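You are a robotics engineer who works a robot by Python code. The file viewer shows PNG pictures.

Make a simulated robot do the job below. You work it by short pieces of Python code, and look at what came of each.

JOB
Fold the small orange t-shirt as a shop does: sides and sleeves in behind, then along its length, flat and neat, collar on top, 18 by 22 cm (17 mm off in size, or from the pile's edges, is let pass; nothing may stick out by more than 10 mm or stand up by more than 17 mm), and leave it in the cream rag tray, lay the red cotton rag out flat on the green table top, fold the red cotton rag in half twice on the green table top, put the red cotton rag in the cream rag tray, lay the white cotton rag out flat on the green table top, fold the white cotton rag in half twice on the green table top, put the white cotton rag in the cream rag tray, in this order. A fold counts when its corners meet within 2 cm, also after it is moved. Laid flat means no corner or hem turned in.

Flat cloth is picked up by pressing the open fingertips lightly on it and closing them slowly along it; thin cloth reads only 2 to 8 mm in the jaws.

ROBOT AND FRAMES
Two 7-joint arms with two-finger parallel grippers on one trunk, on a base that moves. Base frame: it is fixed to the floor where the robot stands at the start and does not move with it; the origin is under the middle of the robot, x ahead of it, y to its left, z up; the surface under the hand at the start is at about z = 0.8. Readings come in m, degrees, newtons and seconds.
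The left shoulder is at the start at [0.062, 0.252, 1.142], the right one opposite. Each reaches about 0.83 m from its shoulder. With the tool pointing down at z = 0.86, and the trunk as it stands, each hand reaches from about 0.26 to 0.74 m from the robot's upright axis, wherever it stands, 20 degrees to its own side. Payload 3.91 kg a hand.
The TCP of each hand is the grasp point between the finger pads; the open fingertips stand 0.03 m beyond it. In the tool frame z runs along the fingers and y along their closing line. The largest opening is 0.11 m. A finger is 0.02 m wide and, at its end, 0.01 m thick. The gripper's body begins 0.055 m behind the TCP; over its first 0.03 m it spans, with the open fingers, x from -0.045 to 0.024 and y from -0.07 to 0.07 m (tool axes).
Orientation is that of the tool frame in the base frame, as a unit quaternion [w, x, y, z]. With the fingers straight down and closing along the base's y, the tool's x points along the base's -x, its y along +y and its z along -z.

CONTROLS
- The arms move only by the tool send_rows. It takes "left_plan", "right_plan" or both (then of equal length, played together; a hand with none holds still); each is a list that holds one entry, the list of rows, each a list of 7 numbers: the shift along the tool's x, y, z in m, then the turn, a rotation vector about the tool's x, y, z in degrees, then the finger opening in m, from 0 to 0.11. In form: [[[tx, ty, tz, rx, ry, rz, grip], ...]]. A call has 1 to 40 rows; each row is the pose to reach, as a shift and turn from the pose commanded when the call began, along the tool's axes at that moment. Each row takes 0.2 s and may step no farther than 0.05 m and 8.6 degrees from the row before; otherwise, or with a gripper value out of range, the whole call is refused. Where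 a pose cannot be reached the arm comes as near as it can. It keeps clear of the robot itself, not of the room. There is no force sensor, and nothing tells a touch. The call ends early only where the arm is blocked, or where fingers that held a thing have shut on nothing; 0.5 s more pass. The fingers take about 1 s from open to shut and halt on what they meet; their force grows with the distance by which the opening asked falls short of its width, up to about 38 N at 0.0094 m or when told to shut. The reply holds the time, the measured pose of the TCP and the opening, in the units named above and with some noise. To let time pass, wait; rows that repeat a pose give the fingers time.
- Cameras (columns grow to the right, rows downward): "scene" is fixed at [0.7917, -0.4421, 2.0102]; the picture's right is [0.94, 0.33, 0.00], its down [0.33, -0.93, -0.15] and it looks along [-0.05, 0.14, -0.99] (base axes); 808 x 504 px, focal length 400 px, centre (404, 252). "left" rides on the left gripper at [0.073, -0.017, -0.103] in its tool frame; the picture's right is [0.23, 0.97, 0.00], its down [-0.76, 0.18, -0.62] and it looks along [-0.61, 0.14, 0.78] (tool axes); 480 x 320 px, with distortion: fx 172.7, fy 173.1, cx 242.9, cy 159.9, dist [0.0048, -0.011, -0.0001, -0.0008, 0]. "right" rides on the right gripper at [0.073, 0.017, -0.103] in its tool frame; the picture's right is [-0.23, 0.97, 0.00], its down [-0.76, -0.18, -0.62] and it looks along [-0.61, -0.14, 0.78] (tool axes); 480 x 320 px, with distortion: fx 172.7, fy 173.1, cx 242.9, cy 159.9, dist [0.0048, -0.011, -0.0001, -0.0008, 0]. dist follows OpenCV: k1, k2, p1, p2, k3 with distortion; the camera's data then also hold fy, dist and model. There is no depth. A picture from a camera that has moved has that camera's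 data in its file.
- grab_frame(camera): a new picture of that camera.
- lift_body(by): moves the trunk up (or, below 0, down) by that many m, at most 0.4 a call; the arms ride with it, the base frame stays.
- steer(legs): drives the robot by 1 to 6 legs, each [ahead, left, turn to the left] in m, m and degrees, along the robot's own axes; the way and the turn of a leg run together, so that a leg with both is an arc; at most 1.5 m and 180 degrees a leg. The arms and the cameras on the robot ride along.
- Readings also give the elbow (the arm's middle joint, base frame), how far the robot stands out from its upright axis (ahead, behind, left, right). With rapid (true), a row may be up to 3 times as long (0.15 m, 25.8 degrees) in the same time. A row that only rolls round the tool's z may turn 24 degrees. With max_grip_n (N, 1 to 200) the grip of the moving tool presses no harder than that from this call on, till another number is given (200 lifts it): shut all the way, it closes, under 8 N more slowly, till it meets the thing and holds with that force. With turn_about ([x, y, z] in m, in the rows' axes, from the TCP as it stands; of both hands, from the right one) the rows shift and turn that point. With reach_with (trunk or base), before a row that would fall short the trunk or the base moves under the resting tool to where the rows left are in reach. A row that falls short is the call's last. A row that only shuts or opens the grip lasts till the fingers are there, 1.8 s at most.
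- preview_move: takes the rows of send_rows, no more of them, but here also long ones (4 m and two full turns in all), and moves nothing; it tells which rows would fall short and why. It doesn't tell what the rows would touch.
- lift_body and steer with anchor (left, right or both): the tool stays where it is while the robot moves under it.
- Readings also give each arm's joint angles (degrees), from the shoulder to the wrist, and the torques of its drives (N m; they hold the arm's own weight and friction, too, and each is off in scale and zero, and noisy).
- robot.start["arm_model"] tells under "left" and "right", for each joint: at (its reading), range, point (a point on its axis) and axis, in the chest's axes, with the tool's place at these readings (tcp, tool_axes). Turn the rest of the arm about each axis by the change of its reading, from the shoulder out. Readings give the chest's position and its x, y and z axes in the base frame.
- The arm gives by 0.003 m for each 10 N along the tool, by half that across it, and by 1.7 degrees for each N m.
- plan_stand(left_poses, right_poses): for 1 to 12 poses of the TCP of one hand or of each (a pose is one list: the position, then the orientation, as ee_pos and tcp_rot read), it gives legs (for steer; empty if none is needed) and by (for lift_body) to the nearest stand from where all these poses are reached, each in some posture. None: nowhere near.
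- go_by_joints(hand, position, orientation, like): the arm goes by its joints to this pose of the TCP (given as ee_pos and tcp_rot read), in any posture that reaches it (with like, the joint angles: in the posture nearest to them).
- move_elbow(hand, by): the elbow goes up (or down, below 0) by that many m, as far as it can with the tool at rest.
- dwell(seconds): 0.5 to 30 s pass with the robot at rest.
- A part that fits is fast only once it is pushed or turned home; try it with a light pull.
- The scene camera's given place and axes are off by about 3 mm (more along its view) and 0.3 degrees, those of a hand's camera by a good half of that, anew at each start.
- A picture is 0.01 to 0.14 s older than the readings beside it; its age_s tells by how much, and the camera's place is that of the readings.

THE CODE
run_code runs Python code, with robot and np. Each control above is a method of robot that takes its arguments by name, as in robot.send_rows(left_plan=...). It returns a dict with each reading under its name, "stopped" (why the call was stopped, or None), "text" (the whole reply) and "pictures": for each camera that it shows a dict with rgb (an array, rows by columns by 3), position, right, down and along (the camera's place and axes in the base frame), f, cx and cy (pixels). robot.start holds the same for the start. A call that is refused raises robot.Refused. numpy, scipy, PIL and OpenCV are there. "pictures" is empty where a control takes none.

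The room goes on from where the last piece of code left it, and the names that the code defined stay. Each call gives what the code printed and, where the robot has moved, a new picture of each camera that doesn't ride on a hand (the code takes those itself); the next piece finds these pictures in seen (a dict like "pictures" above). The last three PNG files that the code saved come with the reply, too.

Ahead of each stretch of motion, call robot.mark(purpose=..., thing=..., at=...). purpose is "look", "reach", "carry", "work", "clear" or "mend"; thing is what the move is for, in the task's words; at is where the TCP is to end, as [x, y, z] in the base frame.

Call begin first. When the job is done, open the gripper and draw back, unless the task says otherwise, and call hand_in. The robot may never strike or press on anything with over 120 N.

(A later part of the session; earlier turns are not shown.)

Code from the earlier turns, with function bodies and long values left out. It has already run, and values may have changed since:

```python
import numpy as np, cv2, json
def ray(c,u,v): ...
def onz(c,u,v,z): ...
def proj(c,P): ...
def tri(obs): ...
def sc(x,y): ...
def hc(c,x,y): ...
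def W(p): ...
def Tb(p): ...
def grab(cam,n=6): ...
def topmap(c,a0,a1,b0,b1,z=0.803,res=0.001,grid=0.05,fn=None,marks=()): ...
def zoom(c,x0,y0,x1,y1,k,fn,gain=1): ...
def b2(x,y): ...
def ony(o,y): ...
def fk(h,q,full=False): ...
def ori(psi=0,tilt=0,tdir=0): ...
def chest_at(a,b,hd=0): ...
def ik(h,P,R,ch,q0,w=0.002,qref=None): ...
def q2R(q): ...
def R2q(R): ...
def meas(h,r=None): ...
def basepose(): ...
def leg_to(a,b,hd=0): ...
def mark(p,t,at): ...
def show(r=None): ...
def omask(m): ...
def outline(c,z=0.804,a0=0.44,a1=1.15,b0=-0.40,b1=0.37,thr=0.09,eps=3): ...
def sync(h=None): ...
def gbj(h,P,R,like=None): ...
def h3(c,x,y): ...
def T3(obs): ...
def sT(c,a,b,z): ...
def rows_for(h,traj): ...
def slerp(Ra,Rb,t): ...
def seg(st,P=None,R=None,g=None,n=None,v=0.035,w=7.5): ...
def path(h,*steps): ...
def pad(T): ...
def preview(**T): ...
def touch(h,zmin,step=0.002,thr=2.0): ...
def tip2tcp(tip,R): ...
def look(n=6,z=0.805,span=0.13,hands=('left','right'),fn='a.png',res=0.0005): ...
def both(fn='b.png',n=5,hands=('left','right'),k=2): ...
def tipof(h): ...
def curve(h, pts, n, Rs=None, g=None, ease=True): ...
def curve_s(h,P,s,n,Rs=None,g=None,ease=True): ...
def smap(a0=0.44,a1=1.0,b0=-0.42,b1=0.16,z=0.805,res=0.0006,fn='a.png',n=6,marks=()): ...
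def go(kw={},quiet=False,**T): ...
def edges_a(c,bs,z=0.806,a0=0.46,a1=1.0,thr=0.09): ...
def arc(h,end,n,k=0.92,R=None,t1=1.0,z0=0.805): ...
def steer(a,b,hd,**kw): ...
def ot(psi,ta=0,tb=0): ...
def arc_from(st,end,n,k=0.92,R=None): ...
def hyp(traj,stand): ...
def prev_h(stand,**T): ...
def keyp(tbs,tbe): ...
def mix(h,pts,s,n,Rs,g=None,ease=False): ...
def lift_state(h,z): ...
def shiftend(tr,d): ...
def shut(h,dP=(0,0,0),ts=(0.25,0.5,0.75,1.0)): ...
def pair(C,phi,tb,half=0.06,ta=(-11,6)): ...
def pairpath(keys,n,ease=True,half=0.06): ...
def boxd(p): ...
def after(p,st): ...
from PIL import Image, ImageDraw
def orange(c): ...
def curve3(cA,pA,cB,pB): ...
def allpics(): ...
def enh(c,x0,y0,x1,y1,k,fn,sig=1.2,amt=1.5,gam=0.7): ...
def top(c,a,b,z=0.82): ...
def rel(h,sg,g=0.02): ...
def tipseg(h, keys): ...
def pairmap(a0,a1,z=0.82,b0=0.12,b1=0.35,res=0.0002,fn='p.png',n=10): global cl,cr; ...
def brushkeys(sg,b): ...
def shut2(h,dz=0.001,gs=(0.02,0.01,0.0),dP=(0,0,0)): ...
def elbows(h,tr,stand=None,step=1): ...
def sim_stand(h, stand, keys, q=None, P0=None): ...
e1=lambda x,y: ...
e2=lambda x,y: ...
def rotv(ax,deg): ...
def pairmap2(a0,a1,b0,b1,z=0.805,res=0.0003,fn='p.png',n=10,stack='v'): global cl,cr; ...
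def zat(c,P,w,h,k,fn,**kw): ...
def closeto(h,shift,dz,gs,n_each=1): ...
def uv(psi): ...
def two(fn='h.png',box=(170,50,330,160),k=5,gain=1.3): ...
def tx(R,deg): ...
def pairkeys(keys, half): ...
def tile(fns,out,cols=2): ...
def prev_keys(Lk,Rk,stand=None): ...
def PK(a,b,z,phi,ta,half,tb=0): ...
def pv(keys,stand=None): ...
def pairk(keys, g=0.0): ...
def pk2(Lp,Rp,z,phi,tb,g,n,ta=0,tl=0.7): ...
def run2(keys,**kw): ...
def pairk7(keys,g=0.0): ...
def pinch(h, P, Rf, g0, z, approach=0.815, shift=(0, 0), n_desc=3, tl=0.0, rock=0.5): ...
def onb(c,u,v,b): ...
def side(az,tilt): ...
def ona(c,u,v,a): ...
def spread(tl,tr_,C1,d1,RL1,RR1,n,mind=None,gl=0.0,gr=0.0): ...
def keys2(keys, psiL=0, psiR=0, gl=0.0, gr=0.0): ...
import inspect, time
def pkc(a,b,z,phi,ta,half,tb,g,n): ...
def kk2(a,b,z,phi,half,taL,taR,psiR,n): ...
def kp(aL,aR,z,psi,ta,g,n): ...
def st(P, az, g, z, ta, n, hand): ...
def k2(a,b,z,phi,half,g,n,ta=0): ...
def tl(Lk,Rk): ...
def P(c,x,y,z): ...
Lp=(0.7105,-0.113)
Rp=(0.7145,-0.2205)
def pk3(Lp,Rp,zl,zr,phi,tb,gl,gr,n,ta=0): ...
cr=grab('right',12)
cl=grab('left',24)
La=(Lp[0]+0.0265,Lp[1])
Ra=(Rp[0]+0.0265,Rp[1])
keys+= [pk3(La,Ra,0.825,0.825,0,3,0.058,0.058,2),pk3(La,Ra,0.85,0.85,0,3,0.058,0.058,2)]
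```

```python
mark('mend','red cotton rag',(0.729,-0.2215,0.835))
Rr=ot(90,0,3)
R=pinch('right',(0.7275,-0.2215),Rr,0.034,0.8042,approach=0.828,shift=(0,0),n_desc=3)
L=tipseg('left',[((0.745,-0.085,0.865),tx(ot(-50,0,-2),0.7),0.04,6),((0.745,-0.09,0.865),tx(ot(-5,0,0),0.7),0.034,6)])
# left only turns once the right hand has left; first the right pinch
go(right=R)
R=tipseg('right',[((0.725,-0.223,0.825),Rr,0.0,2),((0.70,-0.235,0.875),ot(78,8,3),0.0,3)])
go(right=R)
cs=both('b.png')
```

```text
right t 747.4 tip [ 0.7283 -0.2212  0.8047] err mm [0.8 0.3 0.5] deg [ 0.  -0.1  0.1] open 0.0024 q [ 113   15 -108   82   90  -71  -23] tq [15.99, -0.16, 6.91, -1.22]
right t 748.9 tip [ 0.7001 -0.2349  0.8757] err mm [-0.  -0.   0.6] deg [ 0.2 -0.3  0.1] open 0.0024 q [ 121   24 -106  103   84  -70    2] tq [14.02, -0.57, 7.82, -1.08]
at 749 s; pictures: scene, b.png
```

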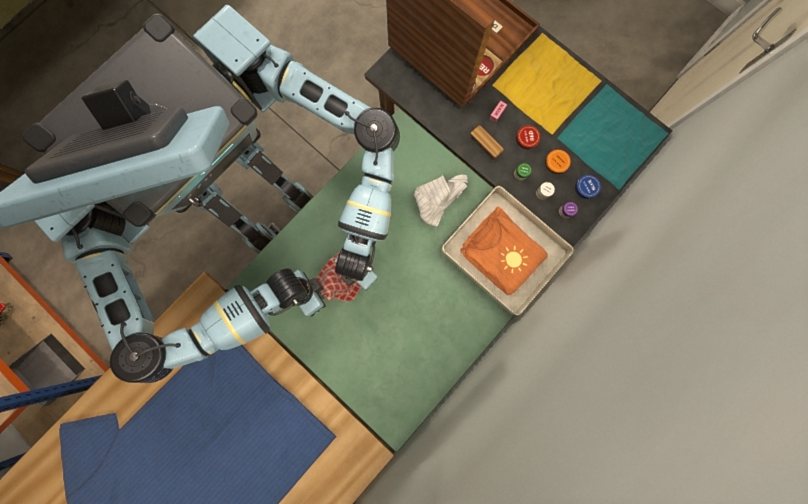

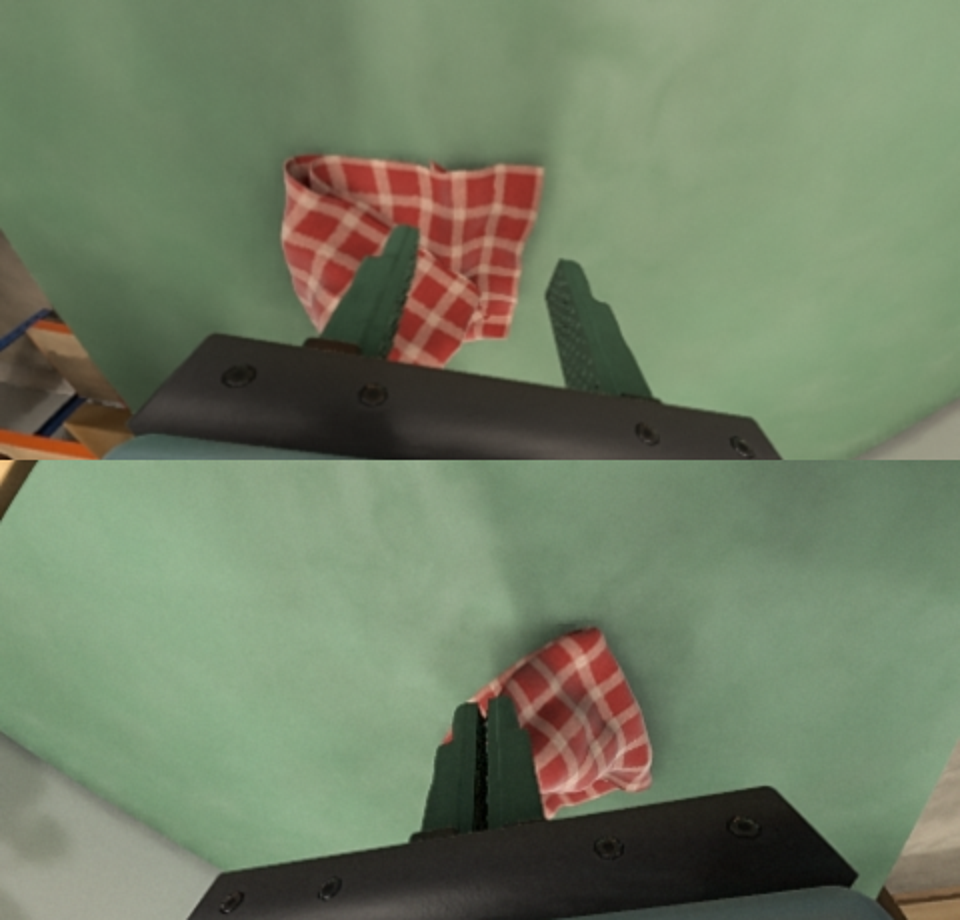

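```python
R=tipseg('right',[((0.66,-0.258,0.892),ot(50,8,4),0.0,4),((0.625,-0.285,0.885),ot(15,8,5),0.0,5)])
L=tipseg('left',[((0.745,-0.10,0.858),tx(ot(-50,0,-2),0.7),0.04,5),((0.745,-0.108,0.848),tx(ot(3,0,0),0.7),0.034,7)])
go(left=L,right=R)
cl=grab('left',12); topmap(cl,0.66,0.79,-0.22,-0.06,0.806,0.0002,0.01,'l.png')
c=smap(0.54,0.84,-0.34,-0.04,z=0.81,res=0.0004,fn='a.png',n=6)
```

```text
left t 751.7 tip [ 0.7459 -0.1084  0.8479] err mm [ 0.9 -0.6 -0.1] deg [ 0.3  0.1 -0.1] open 0.0336 q [ 117   16 -106   81   94  -74   67] tq [20.65, 1.78, 7.73, -0.42]
right t 751.7 tip [ 0.6259 -0.2854  0.8851] err mm [ 1.  -0.4  0.1] deg [-0.   0.2  0.1] open 0.0024 q [ 122   37 -106  123   80  -72   72] tq [12.54, -0.31, 7.21, -0.38]
at 752 s; pictures: scene, l.png, a.png
```

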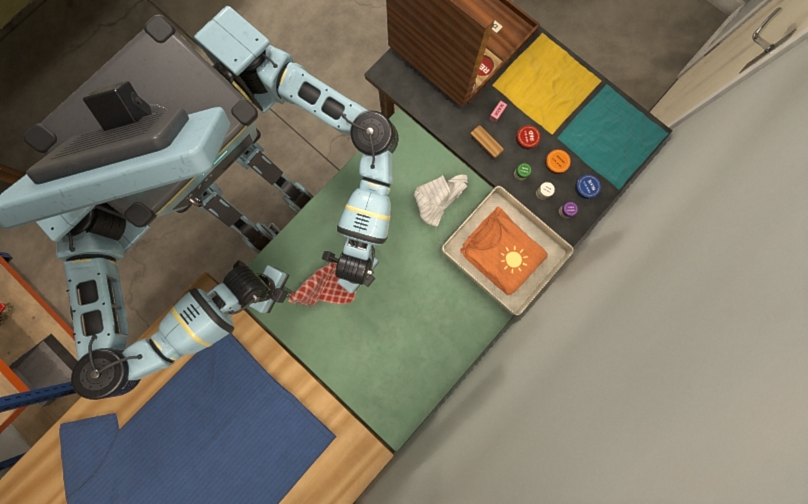

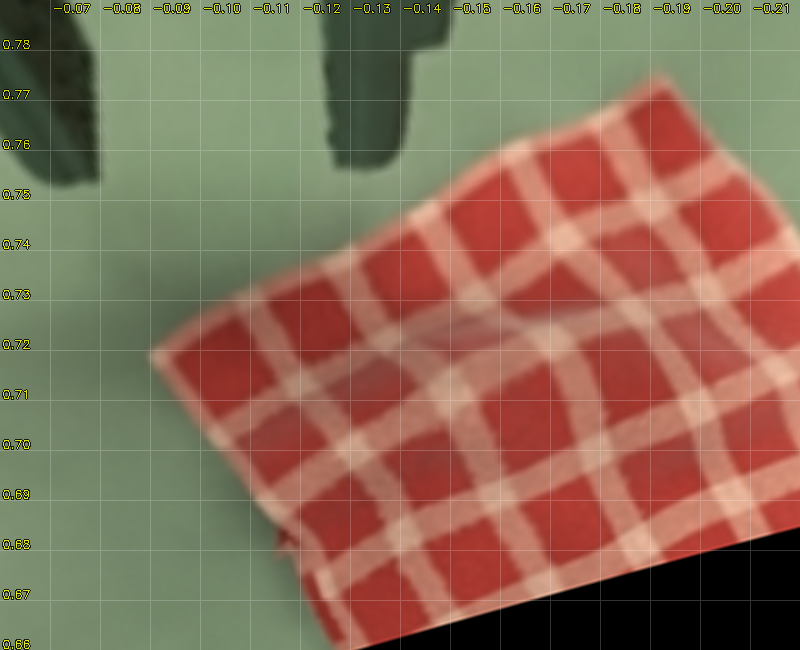

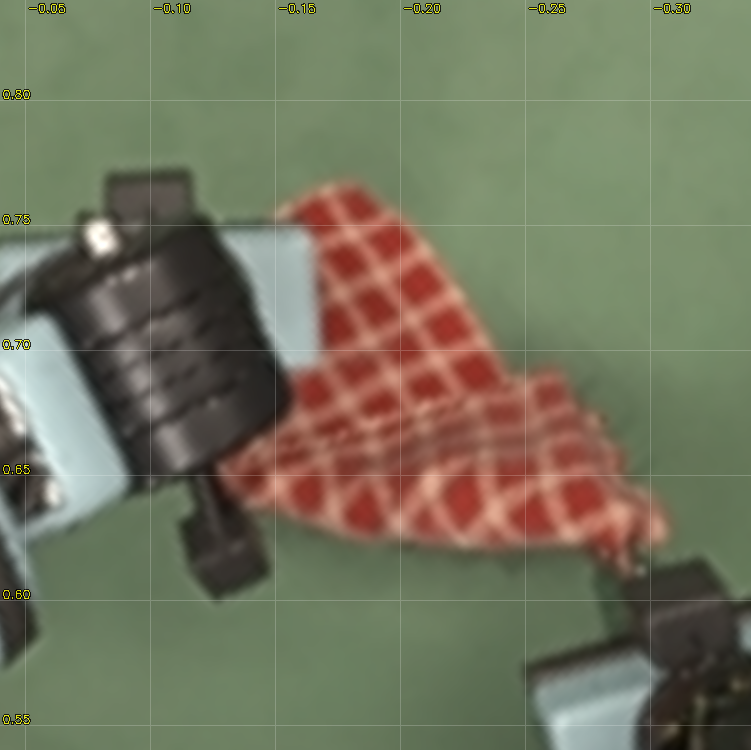

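```python
Ra=tx(ot(26,0,0),0.7)
L=tipseg('left',[((0.7225,-0.119,0.825),Ra,0.034,4)])
go(left=L,quiet=True)
go(left=pinch('left',(0.7225,-0.119),Ra,0.034,0.8022,approach=None,shift=(0.002,-0.004),n_desc=3))
go(left=tipseg('left',[((0.724,-0.122,0.825),Ra,0.0,2),((0.722,-0.11,0.88),tx(ot(35,0,0),0.7),0.0,3)]))
cs=both('b.png')
```

```text
left t 754.8 tip [ 0.7249 -0.1225  0.8043] err mm [0.4 0.5 2.1] deg [-0.2 -0.  -0. ] open 0.0017 q [ 113   15 -108   81   93  -70   92] tq [18.16, 1.02, 6.4, 0.24]
left t 756.3 tip [ 0.7223 -0.1097  0.8796] err mm [ 0.3  0.3 -0.4] deg [-0.1  0.  -0.1] open 0.0017 q [ 122   18 -107   89   96  -75  104] tq [20.84, 0.89, 8.05, -0.64]
at 756 s; pictures: scene, b.png
```

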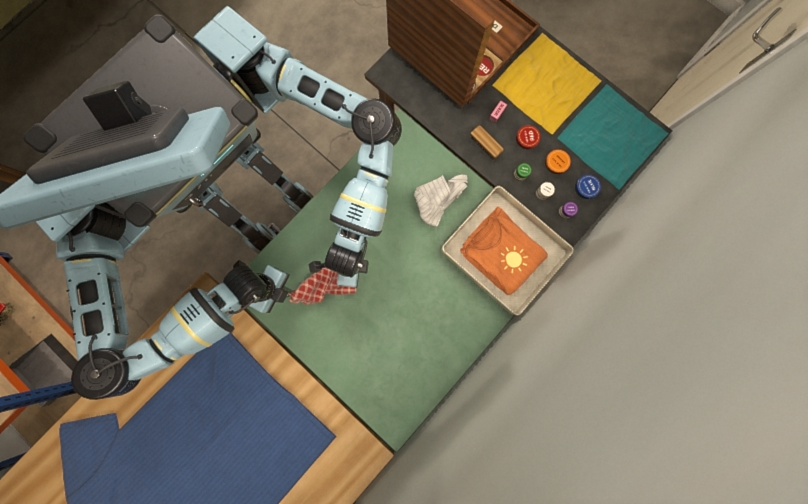

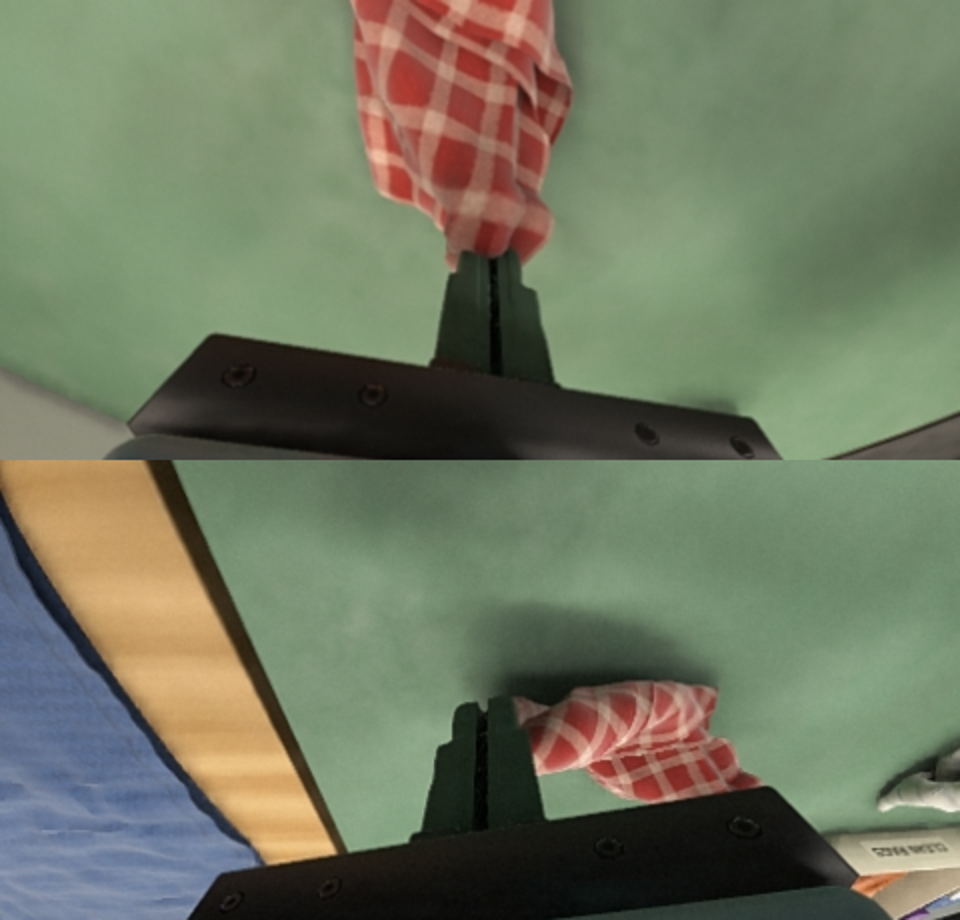

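```python
def hk(L,R,psiL,psiR,ta,n): return (L,ot(psiL,ta,0),0.0,n),(R,ot(psiR,ta,0),0.0,n)
keys=[hk((0.73,-0.10,0.97),(0.68,-0.275,0.935),42,10,8,3),hk((0.77,-0.078,1.06),(0.755,-0.265,0.99),48,6,18,4),hk((0.80,-0.07,1.10),(0.80,-0.262,1.02),50,5,26,3)]
L=tipseg('left',[k[0] for k in keys]); R=tipseg('right',[k[1] for k in keys])
r=preview(left=L,right=R); print(elbows('left',L,step=5))
if 'every row' in r['text']:
    go(left=L,right=R); time.sleep(0.8)
    cl=grab('left',6); cr=grab('right',6)
    Image.fromarray(np.vstack([cl['rgb'][:210],cr['rgb'][:210]])).resize((1080,945),Image.BICUBIC).save('b.png')
    c=smap(0.66,0.92,-0.34,0.02,z=0.87,res=0.0004,fn='a.png',n=6)
```

```text
every row is in reach
[([0.58, 0.17, 1.19], 0, [126, 19, -105, 92, 96, -77, 108]), ([0.56, 0.19, 1.26], 0, [138, 23, -101, 94, 96, -81, 116]), ([0.55, 0.19, 1.28], 0, [143, 24, -100, 91, 91, -80, 116])]
left t 758.8 tip [ 0.8003 -0.0699  1.0997] err mm [ 0.2  0.1 -0.4] deg [ 0.  -0.2 -0.1] open 0.0017 q [ 142   25 -101   91   90  -79  116] tq [20.03, 0.76, 7.76, -2.42]
right t 758.8 tip [ 0.8011 -0.2621  1.0197] err mm [ 1.  -0.2 -0.4] deg [ 0.1 -0.3  0.1] open 0.0024 q [ 132   25 -100   96   80  -76   67] tq [15.1, 0.83, 7.91, -2.01]
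at 760 s; pictures: scene, b.png, a.png
```

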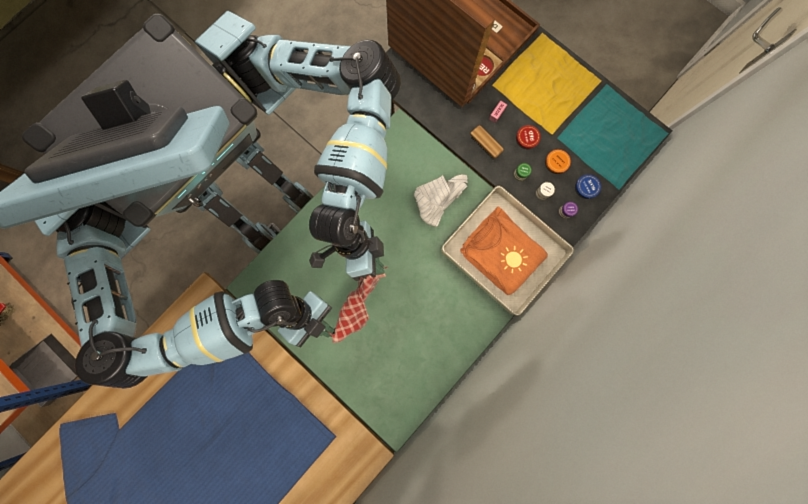

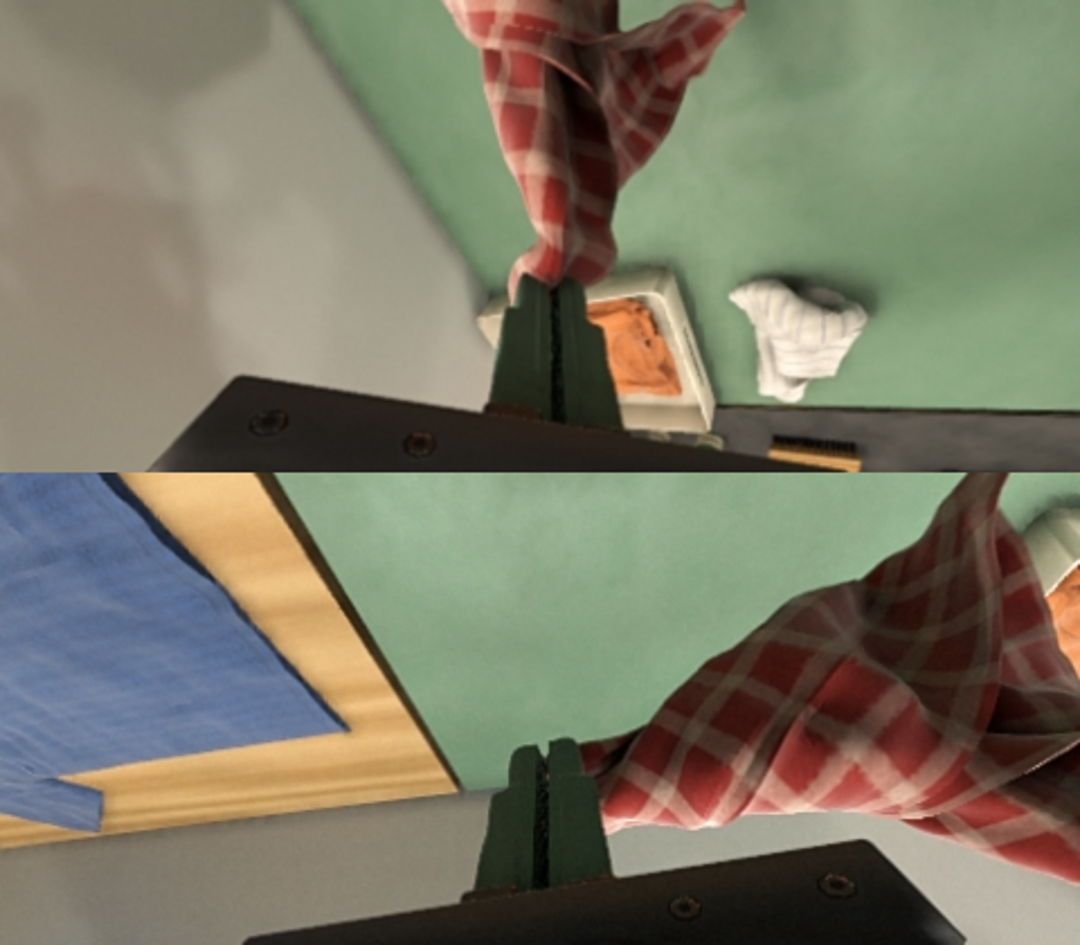

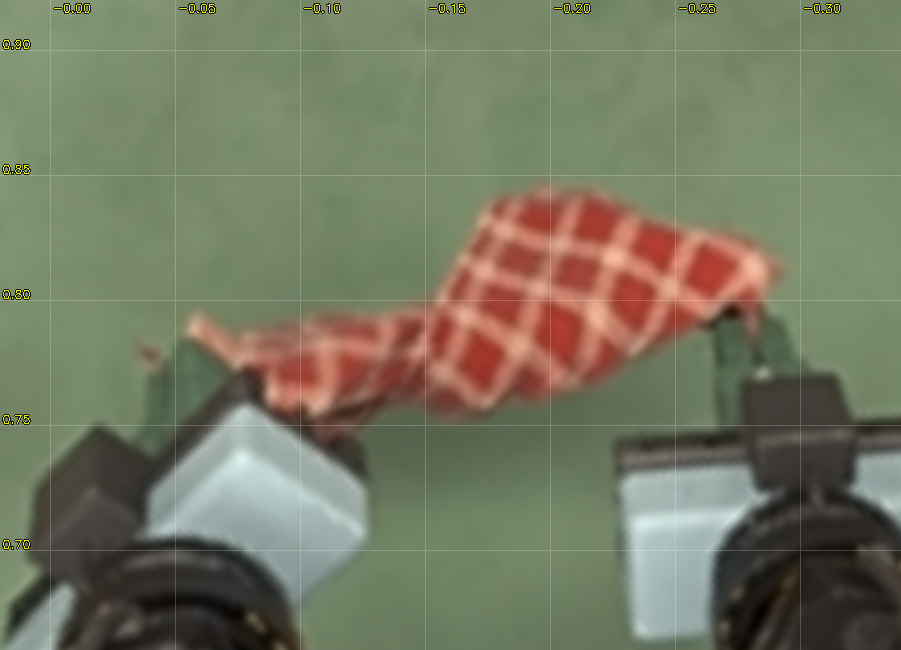

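```python
keys=[hk((0.835,-0.125,1.06),(0.83,-0.312,0.975),55,5,24,3),hk((0.82,-0.13,1.035),(0.815,-0.315,0.95),55,5,22,2),hk((0.78,-0.13,1.012),(0.78,-0.315,0.927),58,5,18,2),hk((0.73,-0.13,0.985),(0.74,-0.315,0.90),60,5,15,3),hk((0.68,-0.13,0.945),(0.70,-0.315,0.868),62,5,12,3),hk((0.635,-0.13,0.90),(0.675,-0.312,0.835),62,5,10,3)]
L=tipseg('left',[k[0] for k in keys]); R=tipseg('right',[k[1] for k in keys])
r=preview(left=L,right=R); print(elbows('left',L,step=8))
if 'every row' in r['text']:
    go(left=L,right=R); time.sleep(0.3)
    c=smap(0.58,0.90,-0.38,-0.02,z=0.807,res=0.0004,fn='a.png',n=10)
    cs=both('b.png')
```

```text
every row is in reach
[([0.56, 0.17, 1.27], 0, [141, 20, -100, 86, 90, -79, 117]), ([0.57, 0.16, 1.24], 0, [135, 17, -103, 94, 92, -78, 136]), ([0.58, 0.17, 1.2], 0, [129, 19, -107, 114, 85, -74, 157])]
left t 763.5 tip [ 0.6348 -0.1299  0.8995] err mm [-0.2  0.1 -0.5] deg [-0.  -0.2  0. ] open 0.0017 q [ 128   19 -108  114   84  -73  158] tq [17.18, 1.04, 7.65, -1.2]
right t 763.5 tip [ 0.6759 -0.3119  0.8349] err mm [ 0.8  0.1 -0.1] deg [-0.1 -0.1  0.2] open 0.0024 q [ 117   36 -109  113   73  -71   76] tq [13.11, -0.47, 7.27, -0.56]
at 764 s; pictures: scene, a.png, b.png
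```

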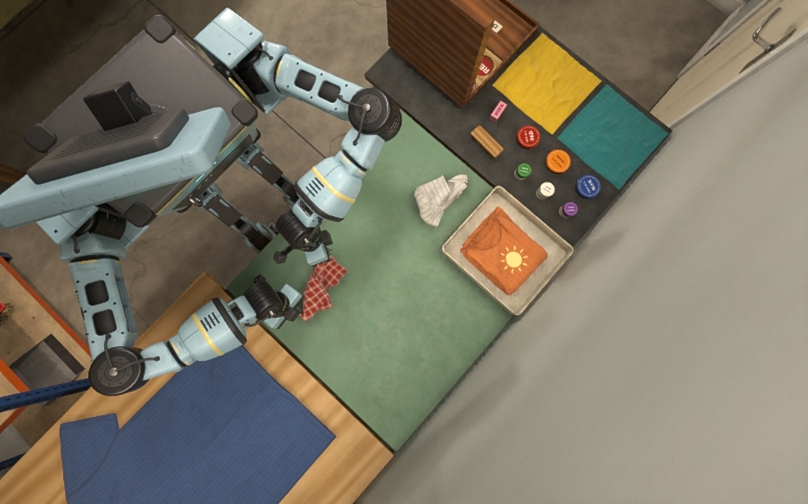

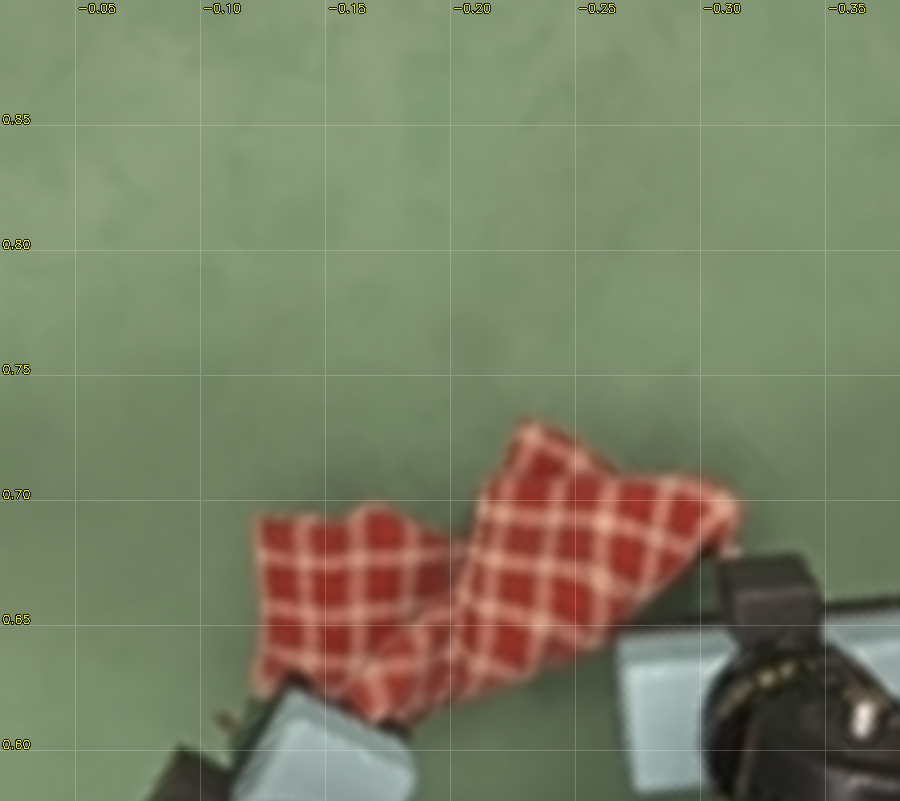

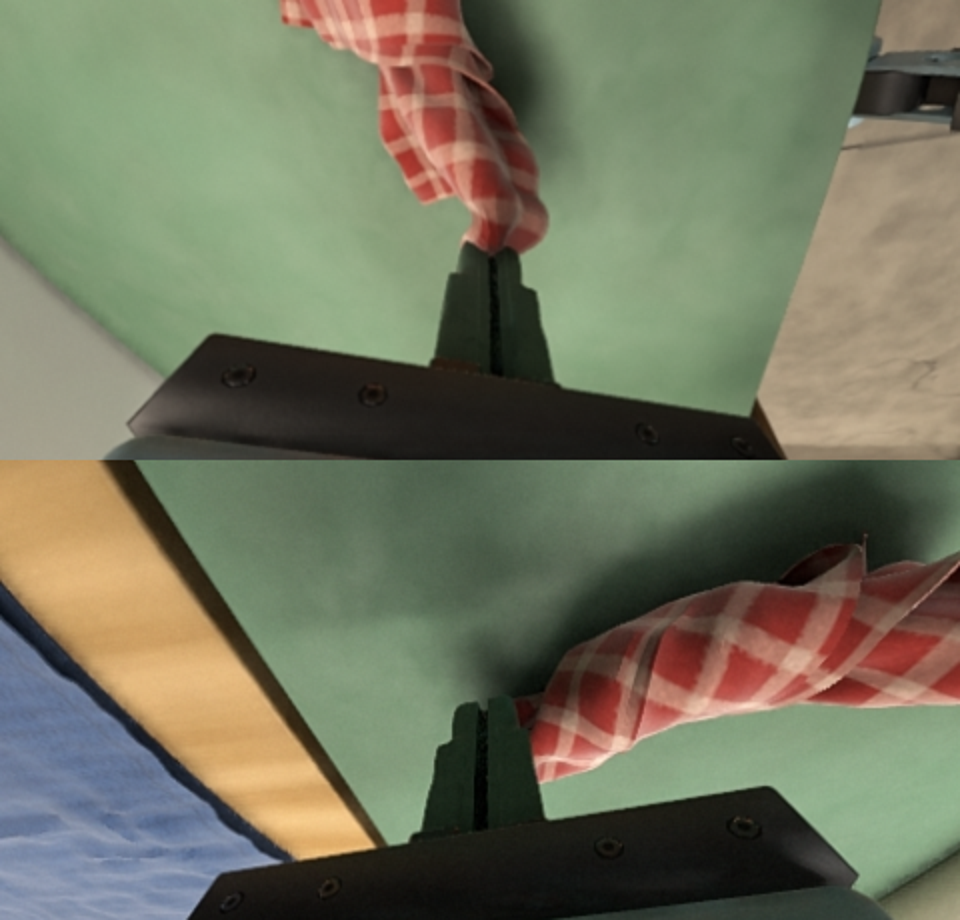

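```python
mark('mend','red cotton rag',(0.62,-0.17,0.89))
Rk=[((0.675,-0.312,0.83),ot(5,10,0),0.024,2),((0.665,-0.318,0.875),ot(5,6,0),0.034,2),((0.62,-0.27,0.885),ot(20,3,0),0.034,4),((0.60,-0.20,0.88),ot(35,3,0),0.034,4)]
Lk=[((0.635,-0.13,0.90),ot(62,10,0),0.0,3),((0.68,-0.135,0.94),ot(40,8,0),0.0,3),((0.745,-0.15,0.94),ot(10,4,0),0.0,4),((0.785,-0.165,0.92),ot(-25,0,0),0.0,5)]
L,R=tl(Lk,Rk); r=preview(left=L,right=R)
if 'every row' in r['text']:
    go(left=L,right=R)
    cr=grab('right',10); topmap(cr,0.54,0.76,-0.30,-0.06,0.807,0.0003,0.01,'r.png')
    Image.fromarray(cr['rgb'][:220]).resize((1200,550),Image.BICUBIC).save('b.png')
```

```text
every row is in reach
left t 767.1 tip [ 0.785  -0.1649  0.9193] err mm [ 0.   0.2 -0.7] deg [-0.2  0.  -0.2] open 0.0017 q [ 120    4 -101   62   99  -83   32] tq [22.45, 2.19, 6.48, -0.85]
right t 767.1 tip [ 0.6007 -0.1997  0.88  ] err mm [0.7 0.1 0. ] deg [ 0.2 -0.   0.1] open 0.0343 q [ 121   19 -104  114   86  -77   61] tq [13.17, 0.89, 7.38, -0.54]
at 767 s; pictures: scene, r.png, b.png
```

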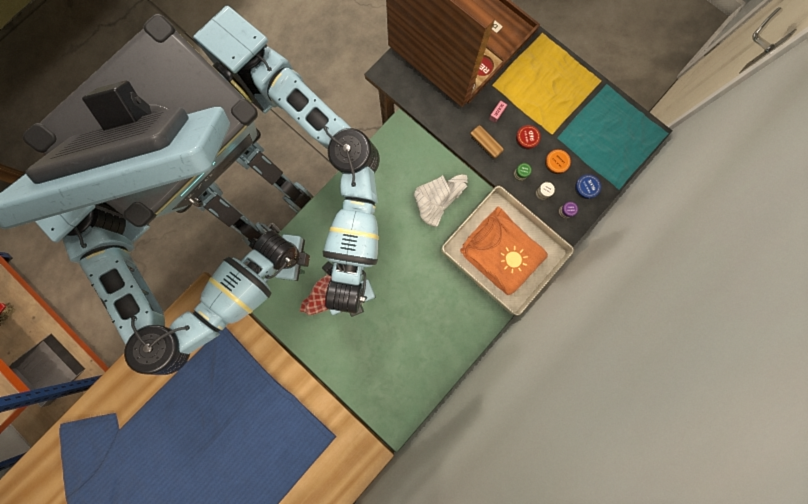

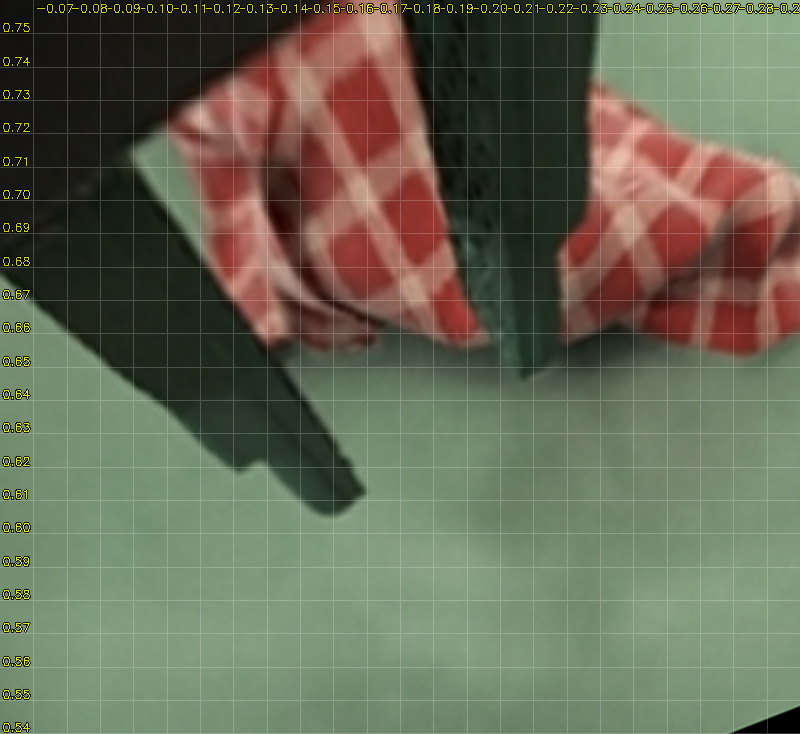

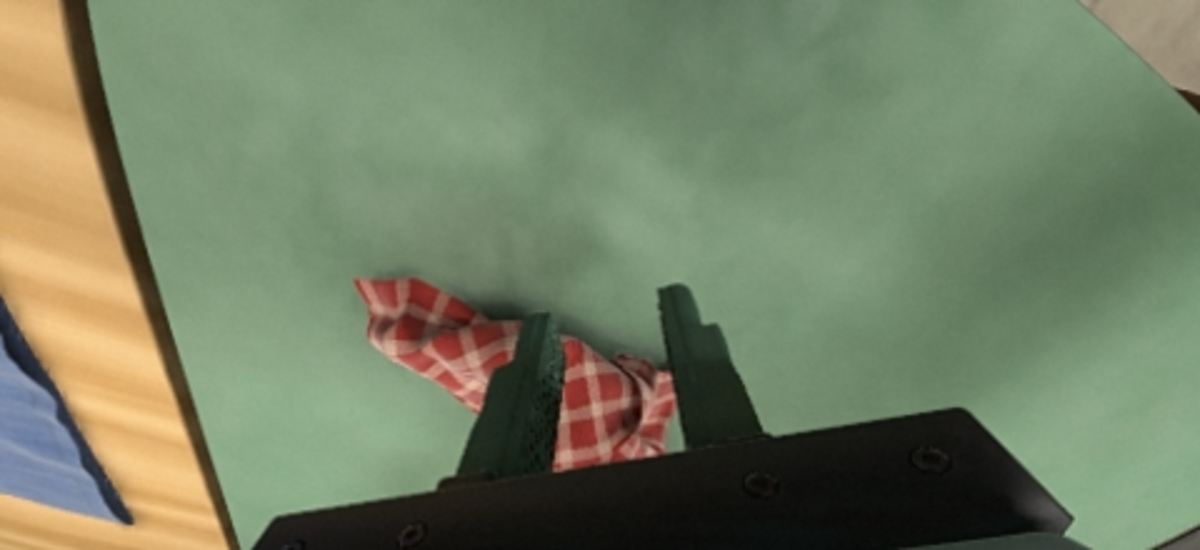

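```python
mark('mend','red cotton rag',(0.66,-0.27,0.99))
Lk=[((0.78,-0.17,1.02),ot(-20,14,0),0.0,3),((0.79,-0.17,1.13),ot(-10,30,0),0.0,4),((0.81,-0.17,1.205),ot(0,43,0),0.0,4)]
Rk=[((0.61,-0.24,0.93),side(35,30),0.044,4),((0.665,-0.265,0.985),side(33,70),0.044,7)]
L,R=tl(Lk,Rk); r=preview(left=L,right=R); print(elbows('left',L,step=5)); print(elbows('right',R,step=5))
if 'every row' in r['text']:
    go(left=L,right=R); time.sleep(2.7)
    c=grab('scene',4); cr=grab('right',4)
    enh(cr,120,0,360,200,4,'l2.png',amt=0.6,gam=0.75); topmap(c,0.66,0.92,-0.30,-0.04,0.955,0.00033,0.02,'r2.png'); tile(['l2.png','r2.png'],'h.png')
```

```text
right hand would fall short: row 8, 9, 10, 11 (row 8: joint 4 at its end (1 is at the shoulder); short by 0.004 m and 3.0 degrees; the last pose is in reach with the trunk moved by 0.05 m; with reach_with the robot looks for a place from which the rows are in reach)
[([0.59, 0.09, 1.19], 0, [125, 5, -100, 68, 98, -83, 38]), ([0.57, 0.11, 1.28], 0, [141, 10, -96, 82, 89, -83, 60]), ([0.54, 0.11, 1.32], 0, [149, 10, -95, 82, 81, -82, 73]), ([0.54, 0.11, 1.32], 0, [149, 10, -95, 82, 81, -82, 73])]
[([0.58, -0.53, 1.17], 0, [123, 24, -103, 122, 81, -75, 64]), ([0.52, -0.63, 1.15], 0, [118, 45, -100, 143, 44, -68, 73]), ([0.46, -0.68, 1.09], 13, [102, 58, -96, 143, 3, -53, 81]), ([0.46, -0.68, 1.09], 13, [101, 58, -95, 143, 3, -53, 80])]
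at 767 s; pictures: scene
```

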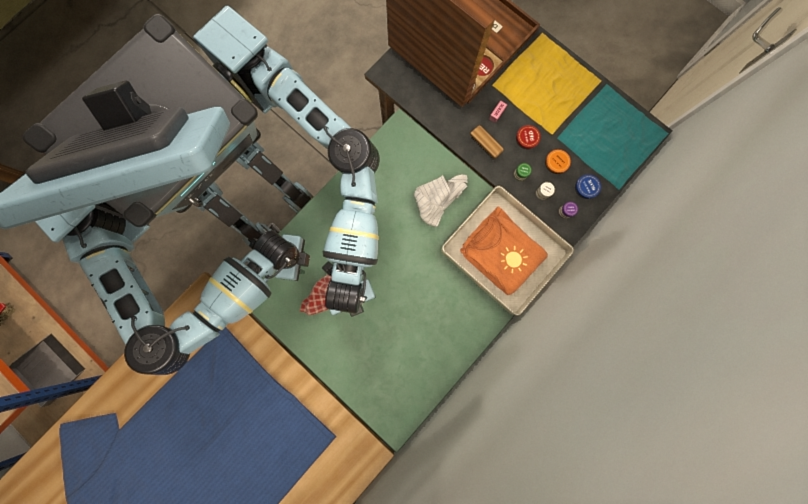

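```python
Lk=[((0.80,-0.17,1.02),ot(-20,16,0),0.0,3),((0.84,-0.17,1.13),ot(-10,32,0),0.0,4),((0.87,-0.17,1.205),ot(0,44,0),0.0,4)]
Rk=[((0.65,-0.25,0.93),side(35,28),0.044,4),((0.73,-0.27,0.985),side(35,70),0.044,7)]
L,R=tl(Lk,Rk); r=preview(left=L,right=R); print(elbows('right',R,step=5))
if 'every row' in r['text']:
    go(left=L,right=R); time.sleep(2.7)
    c=grab('scene',4); cr=grab('right',4)
    enh(cr,120,0,360,200,4,'l2.png',amt=0.6,gam=0.75); topmap(c,0.72,0.98,-0.30,-0.04,0.955,0.00033,0.02,'r2.png'); tile(['l2.png','r2.png'],'h.png')
```

```text
every row is in reach
[([0.58, -0.53, 1.17], 0, [123, 25, -103, 120, 82, -75, 62]), ([0.51, -0.64, 1.15], 0, [120, 46, -100, 134, 51, -61, 64]), ([0.47, -0.68, 1.09], 0, [102, 57, -92, 133, 10, -44, 75]), ([0.47, -0.68, 1.09], 0, [102, 57, -92, 133, 10, -44, 75])]
left t 770.4 tip [ 0.8703 -0.1699  1.2049] err mm [ 0.3  0.2 -0.1] deg [ 0. -0. -0.] open 0.0017 q [146   6 -99  68  81 -76  65] tq [20.02, 3.42, 6.3, -3.35]
right t 770.4 tip [ 0.7299 -0.2697  0.9852] err mm [-0.1  0.4  0.2] deg [ 0.2  0.2 -0.2] open 0.0442 q [104  56 -96 132   7 -44  78] tq [10.24, 0.86, 7.44, 1.02]
at 773 s; pictures: scene, h.png
```

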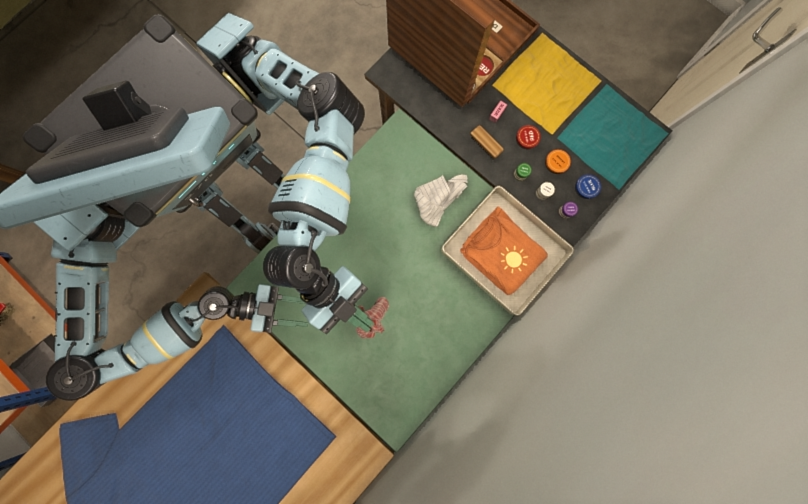

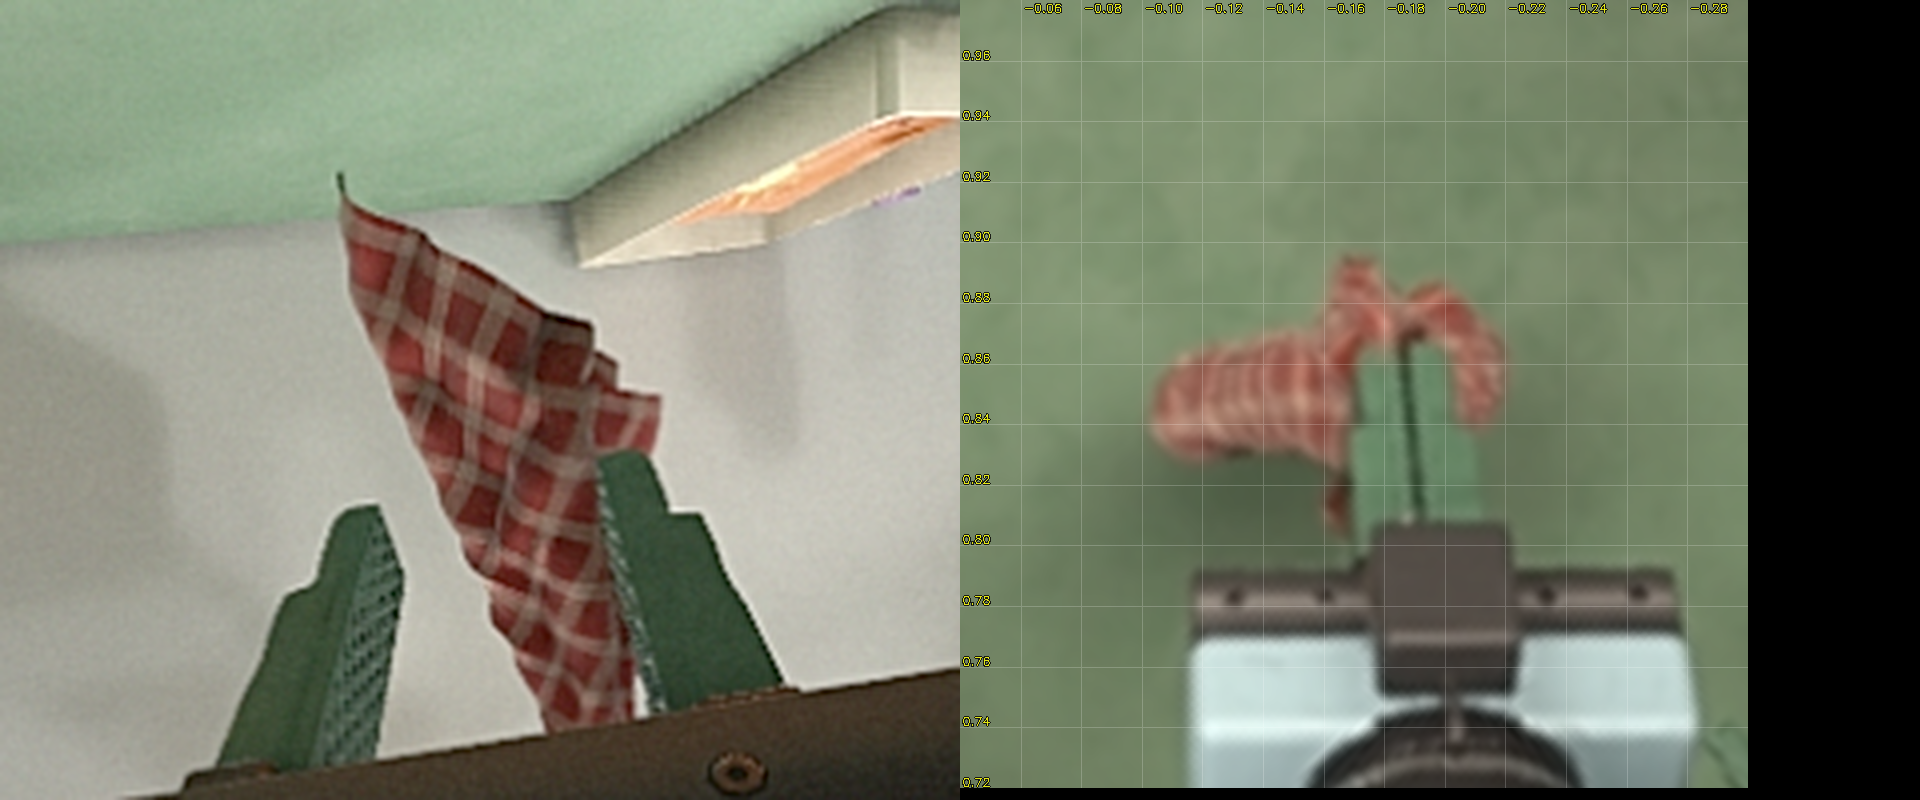

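```python
cr=grab('right',12); cl=grab('left',12)
enh(cr,190,35,310,195,7,'r.png',amt=0.7,gam=0.6); Image.open('r.png').rotate(180).save('r.png')
enh(cl,150,0,340,150,6,'l.png',amt=0.6,gam=0.65)
c=grab('scene',16); f=zat(c,(0.85,-0.165,0.97),60,60,16,'s.png',amt=1.0,gam=0.8)
print(Tb(cr['position']),Tb(cl['position']))
```

```text
s.png 340 287 16
[ 0.5978 -0.3413  0.9623] [ 0.7251 -0.1872  1.25  ]
at 773 s; pictures: r.png, l.png, s.png
```

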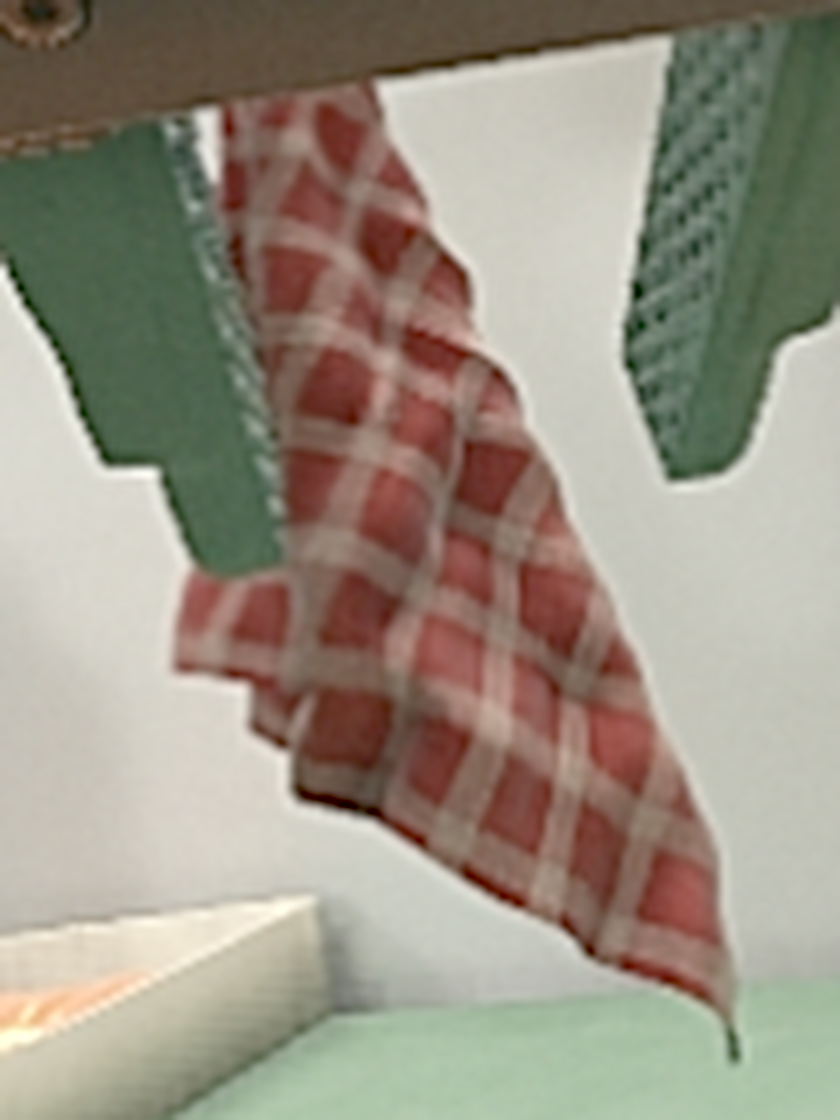

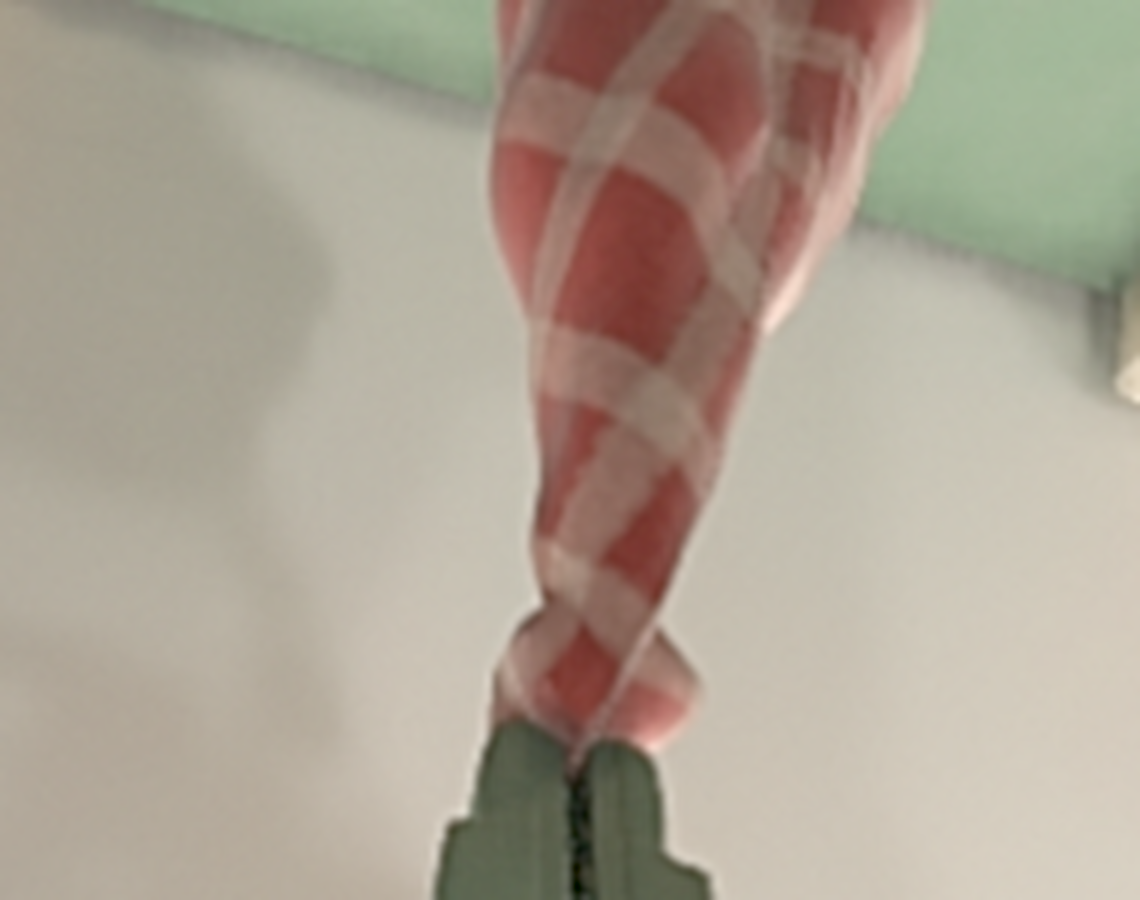

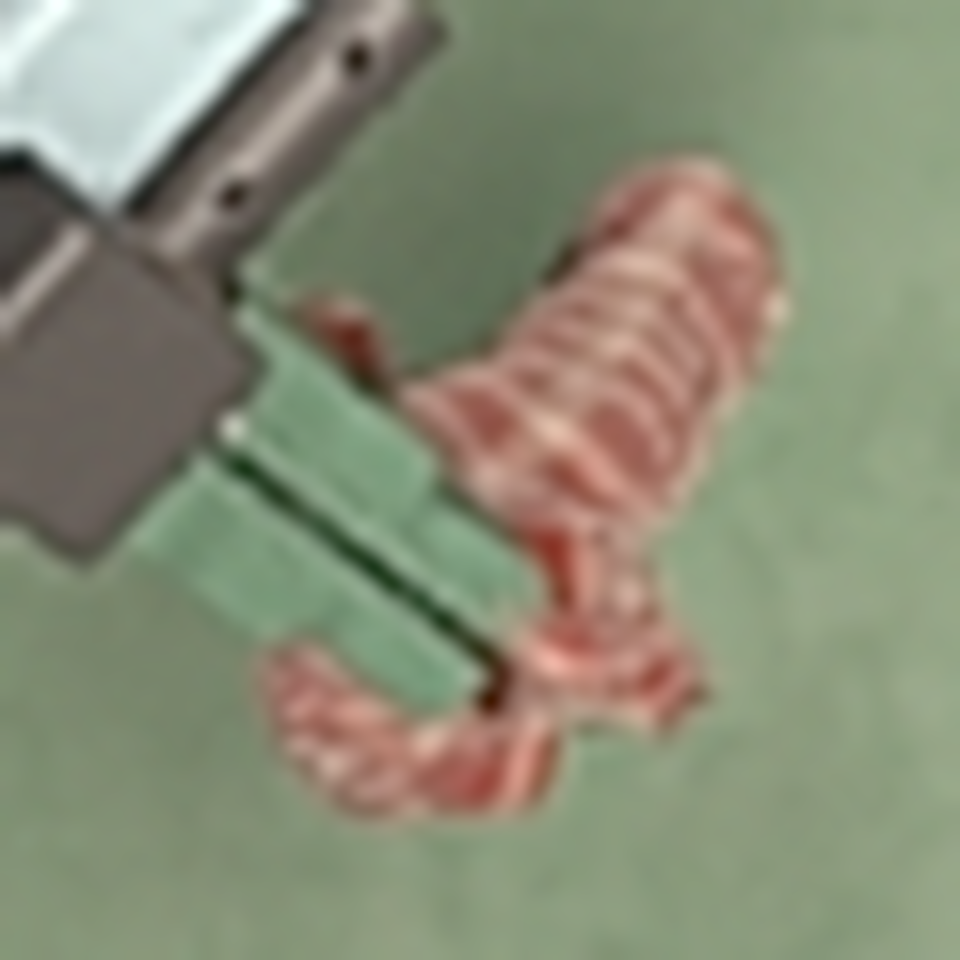

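```python
import time, linecache
show()
```

```text
t 770.4 stopped None base [ 0.2   -0.167  0.1  ] chest [ 0.243 -0.169  1.157]
  left [ 0.8494 -0.1698  1.2265] z [ 0.69 -0.   -0.72] x [-0.72  0.   -0.69] open 0.0017 q [146.1, 5.6, -98.7, 68.2, 80.8, -75.9, 64.7] elb [0.55 0.09 1.31]
  right [ 0.7068 -0.2858  0.9955] z [ 0.77  0.54 -0.34] x [-0.28 -0.19 -0.94] open 0.0442 q [104.3, 55.8, -95.6, 132.5, 7.2, -43.7, 78.5] elb [ 0.47 -0.68  1.1 ]
at 773 s; pictures: none, as the robot has not moved
```

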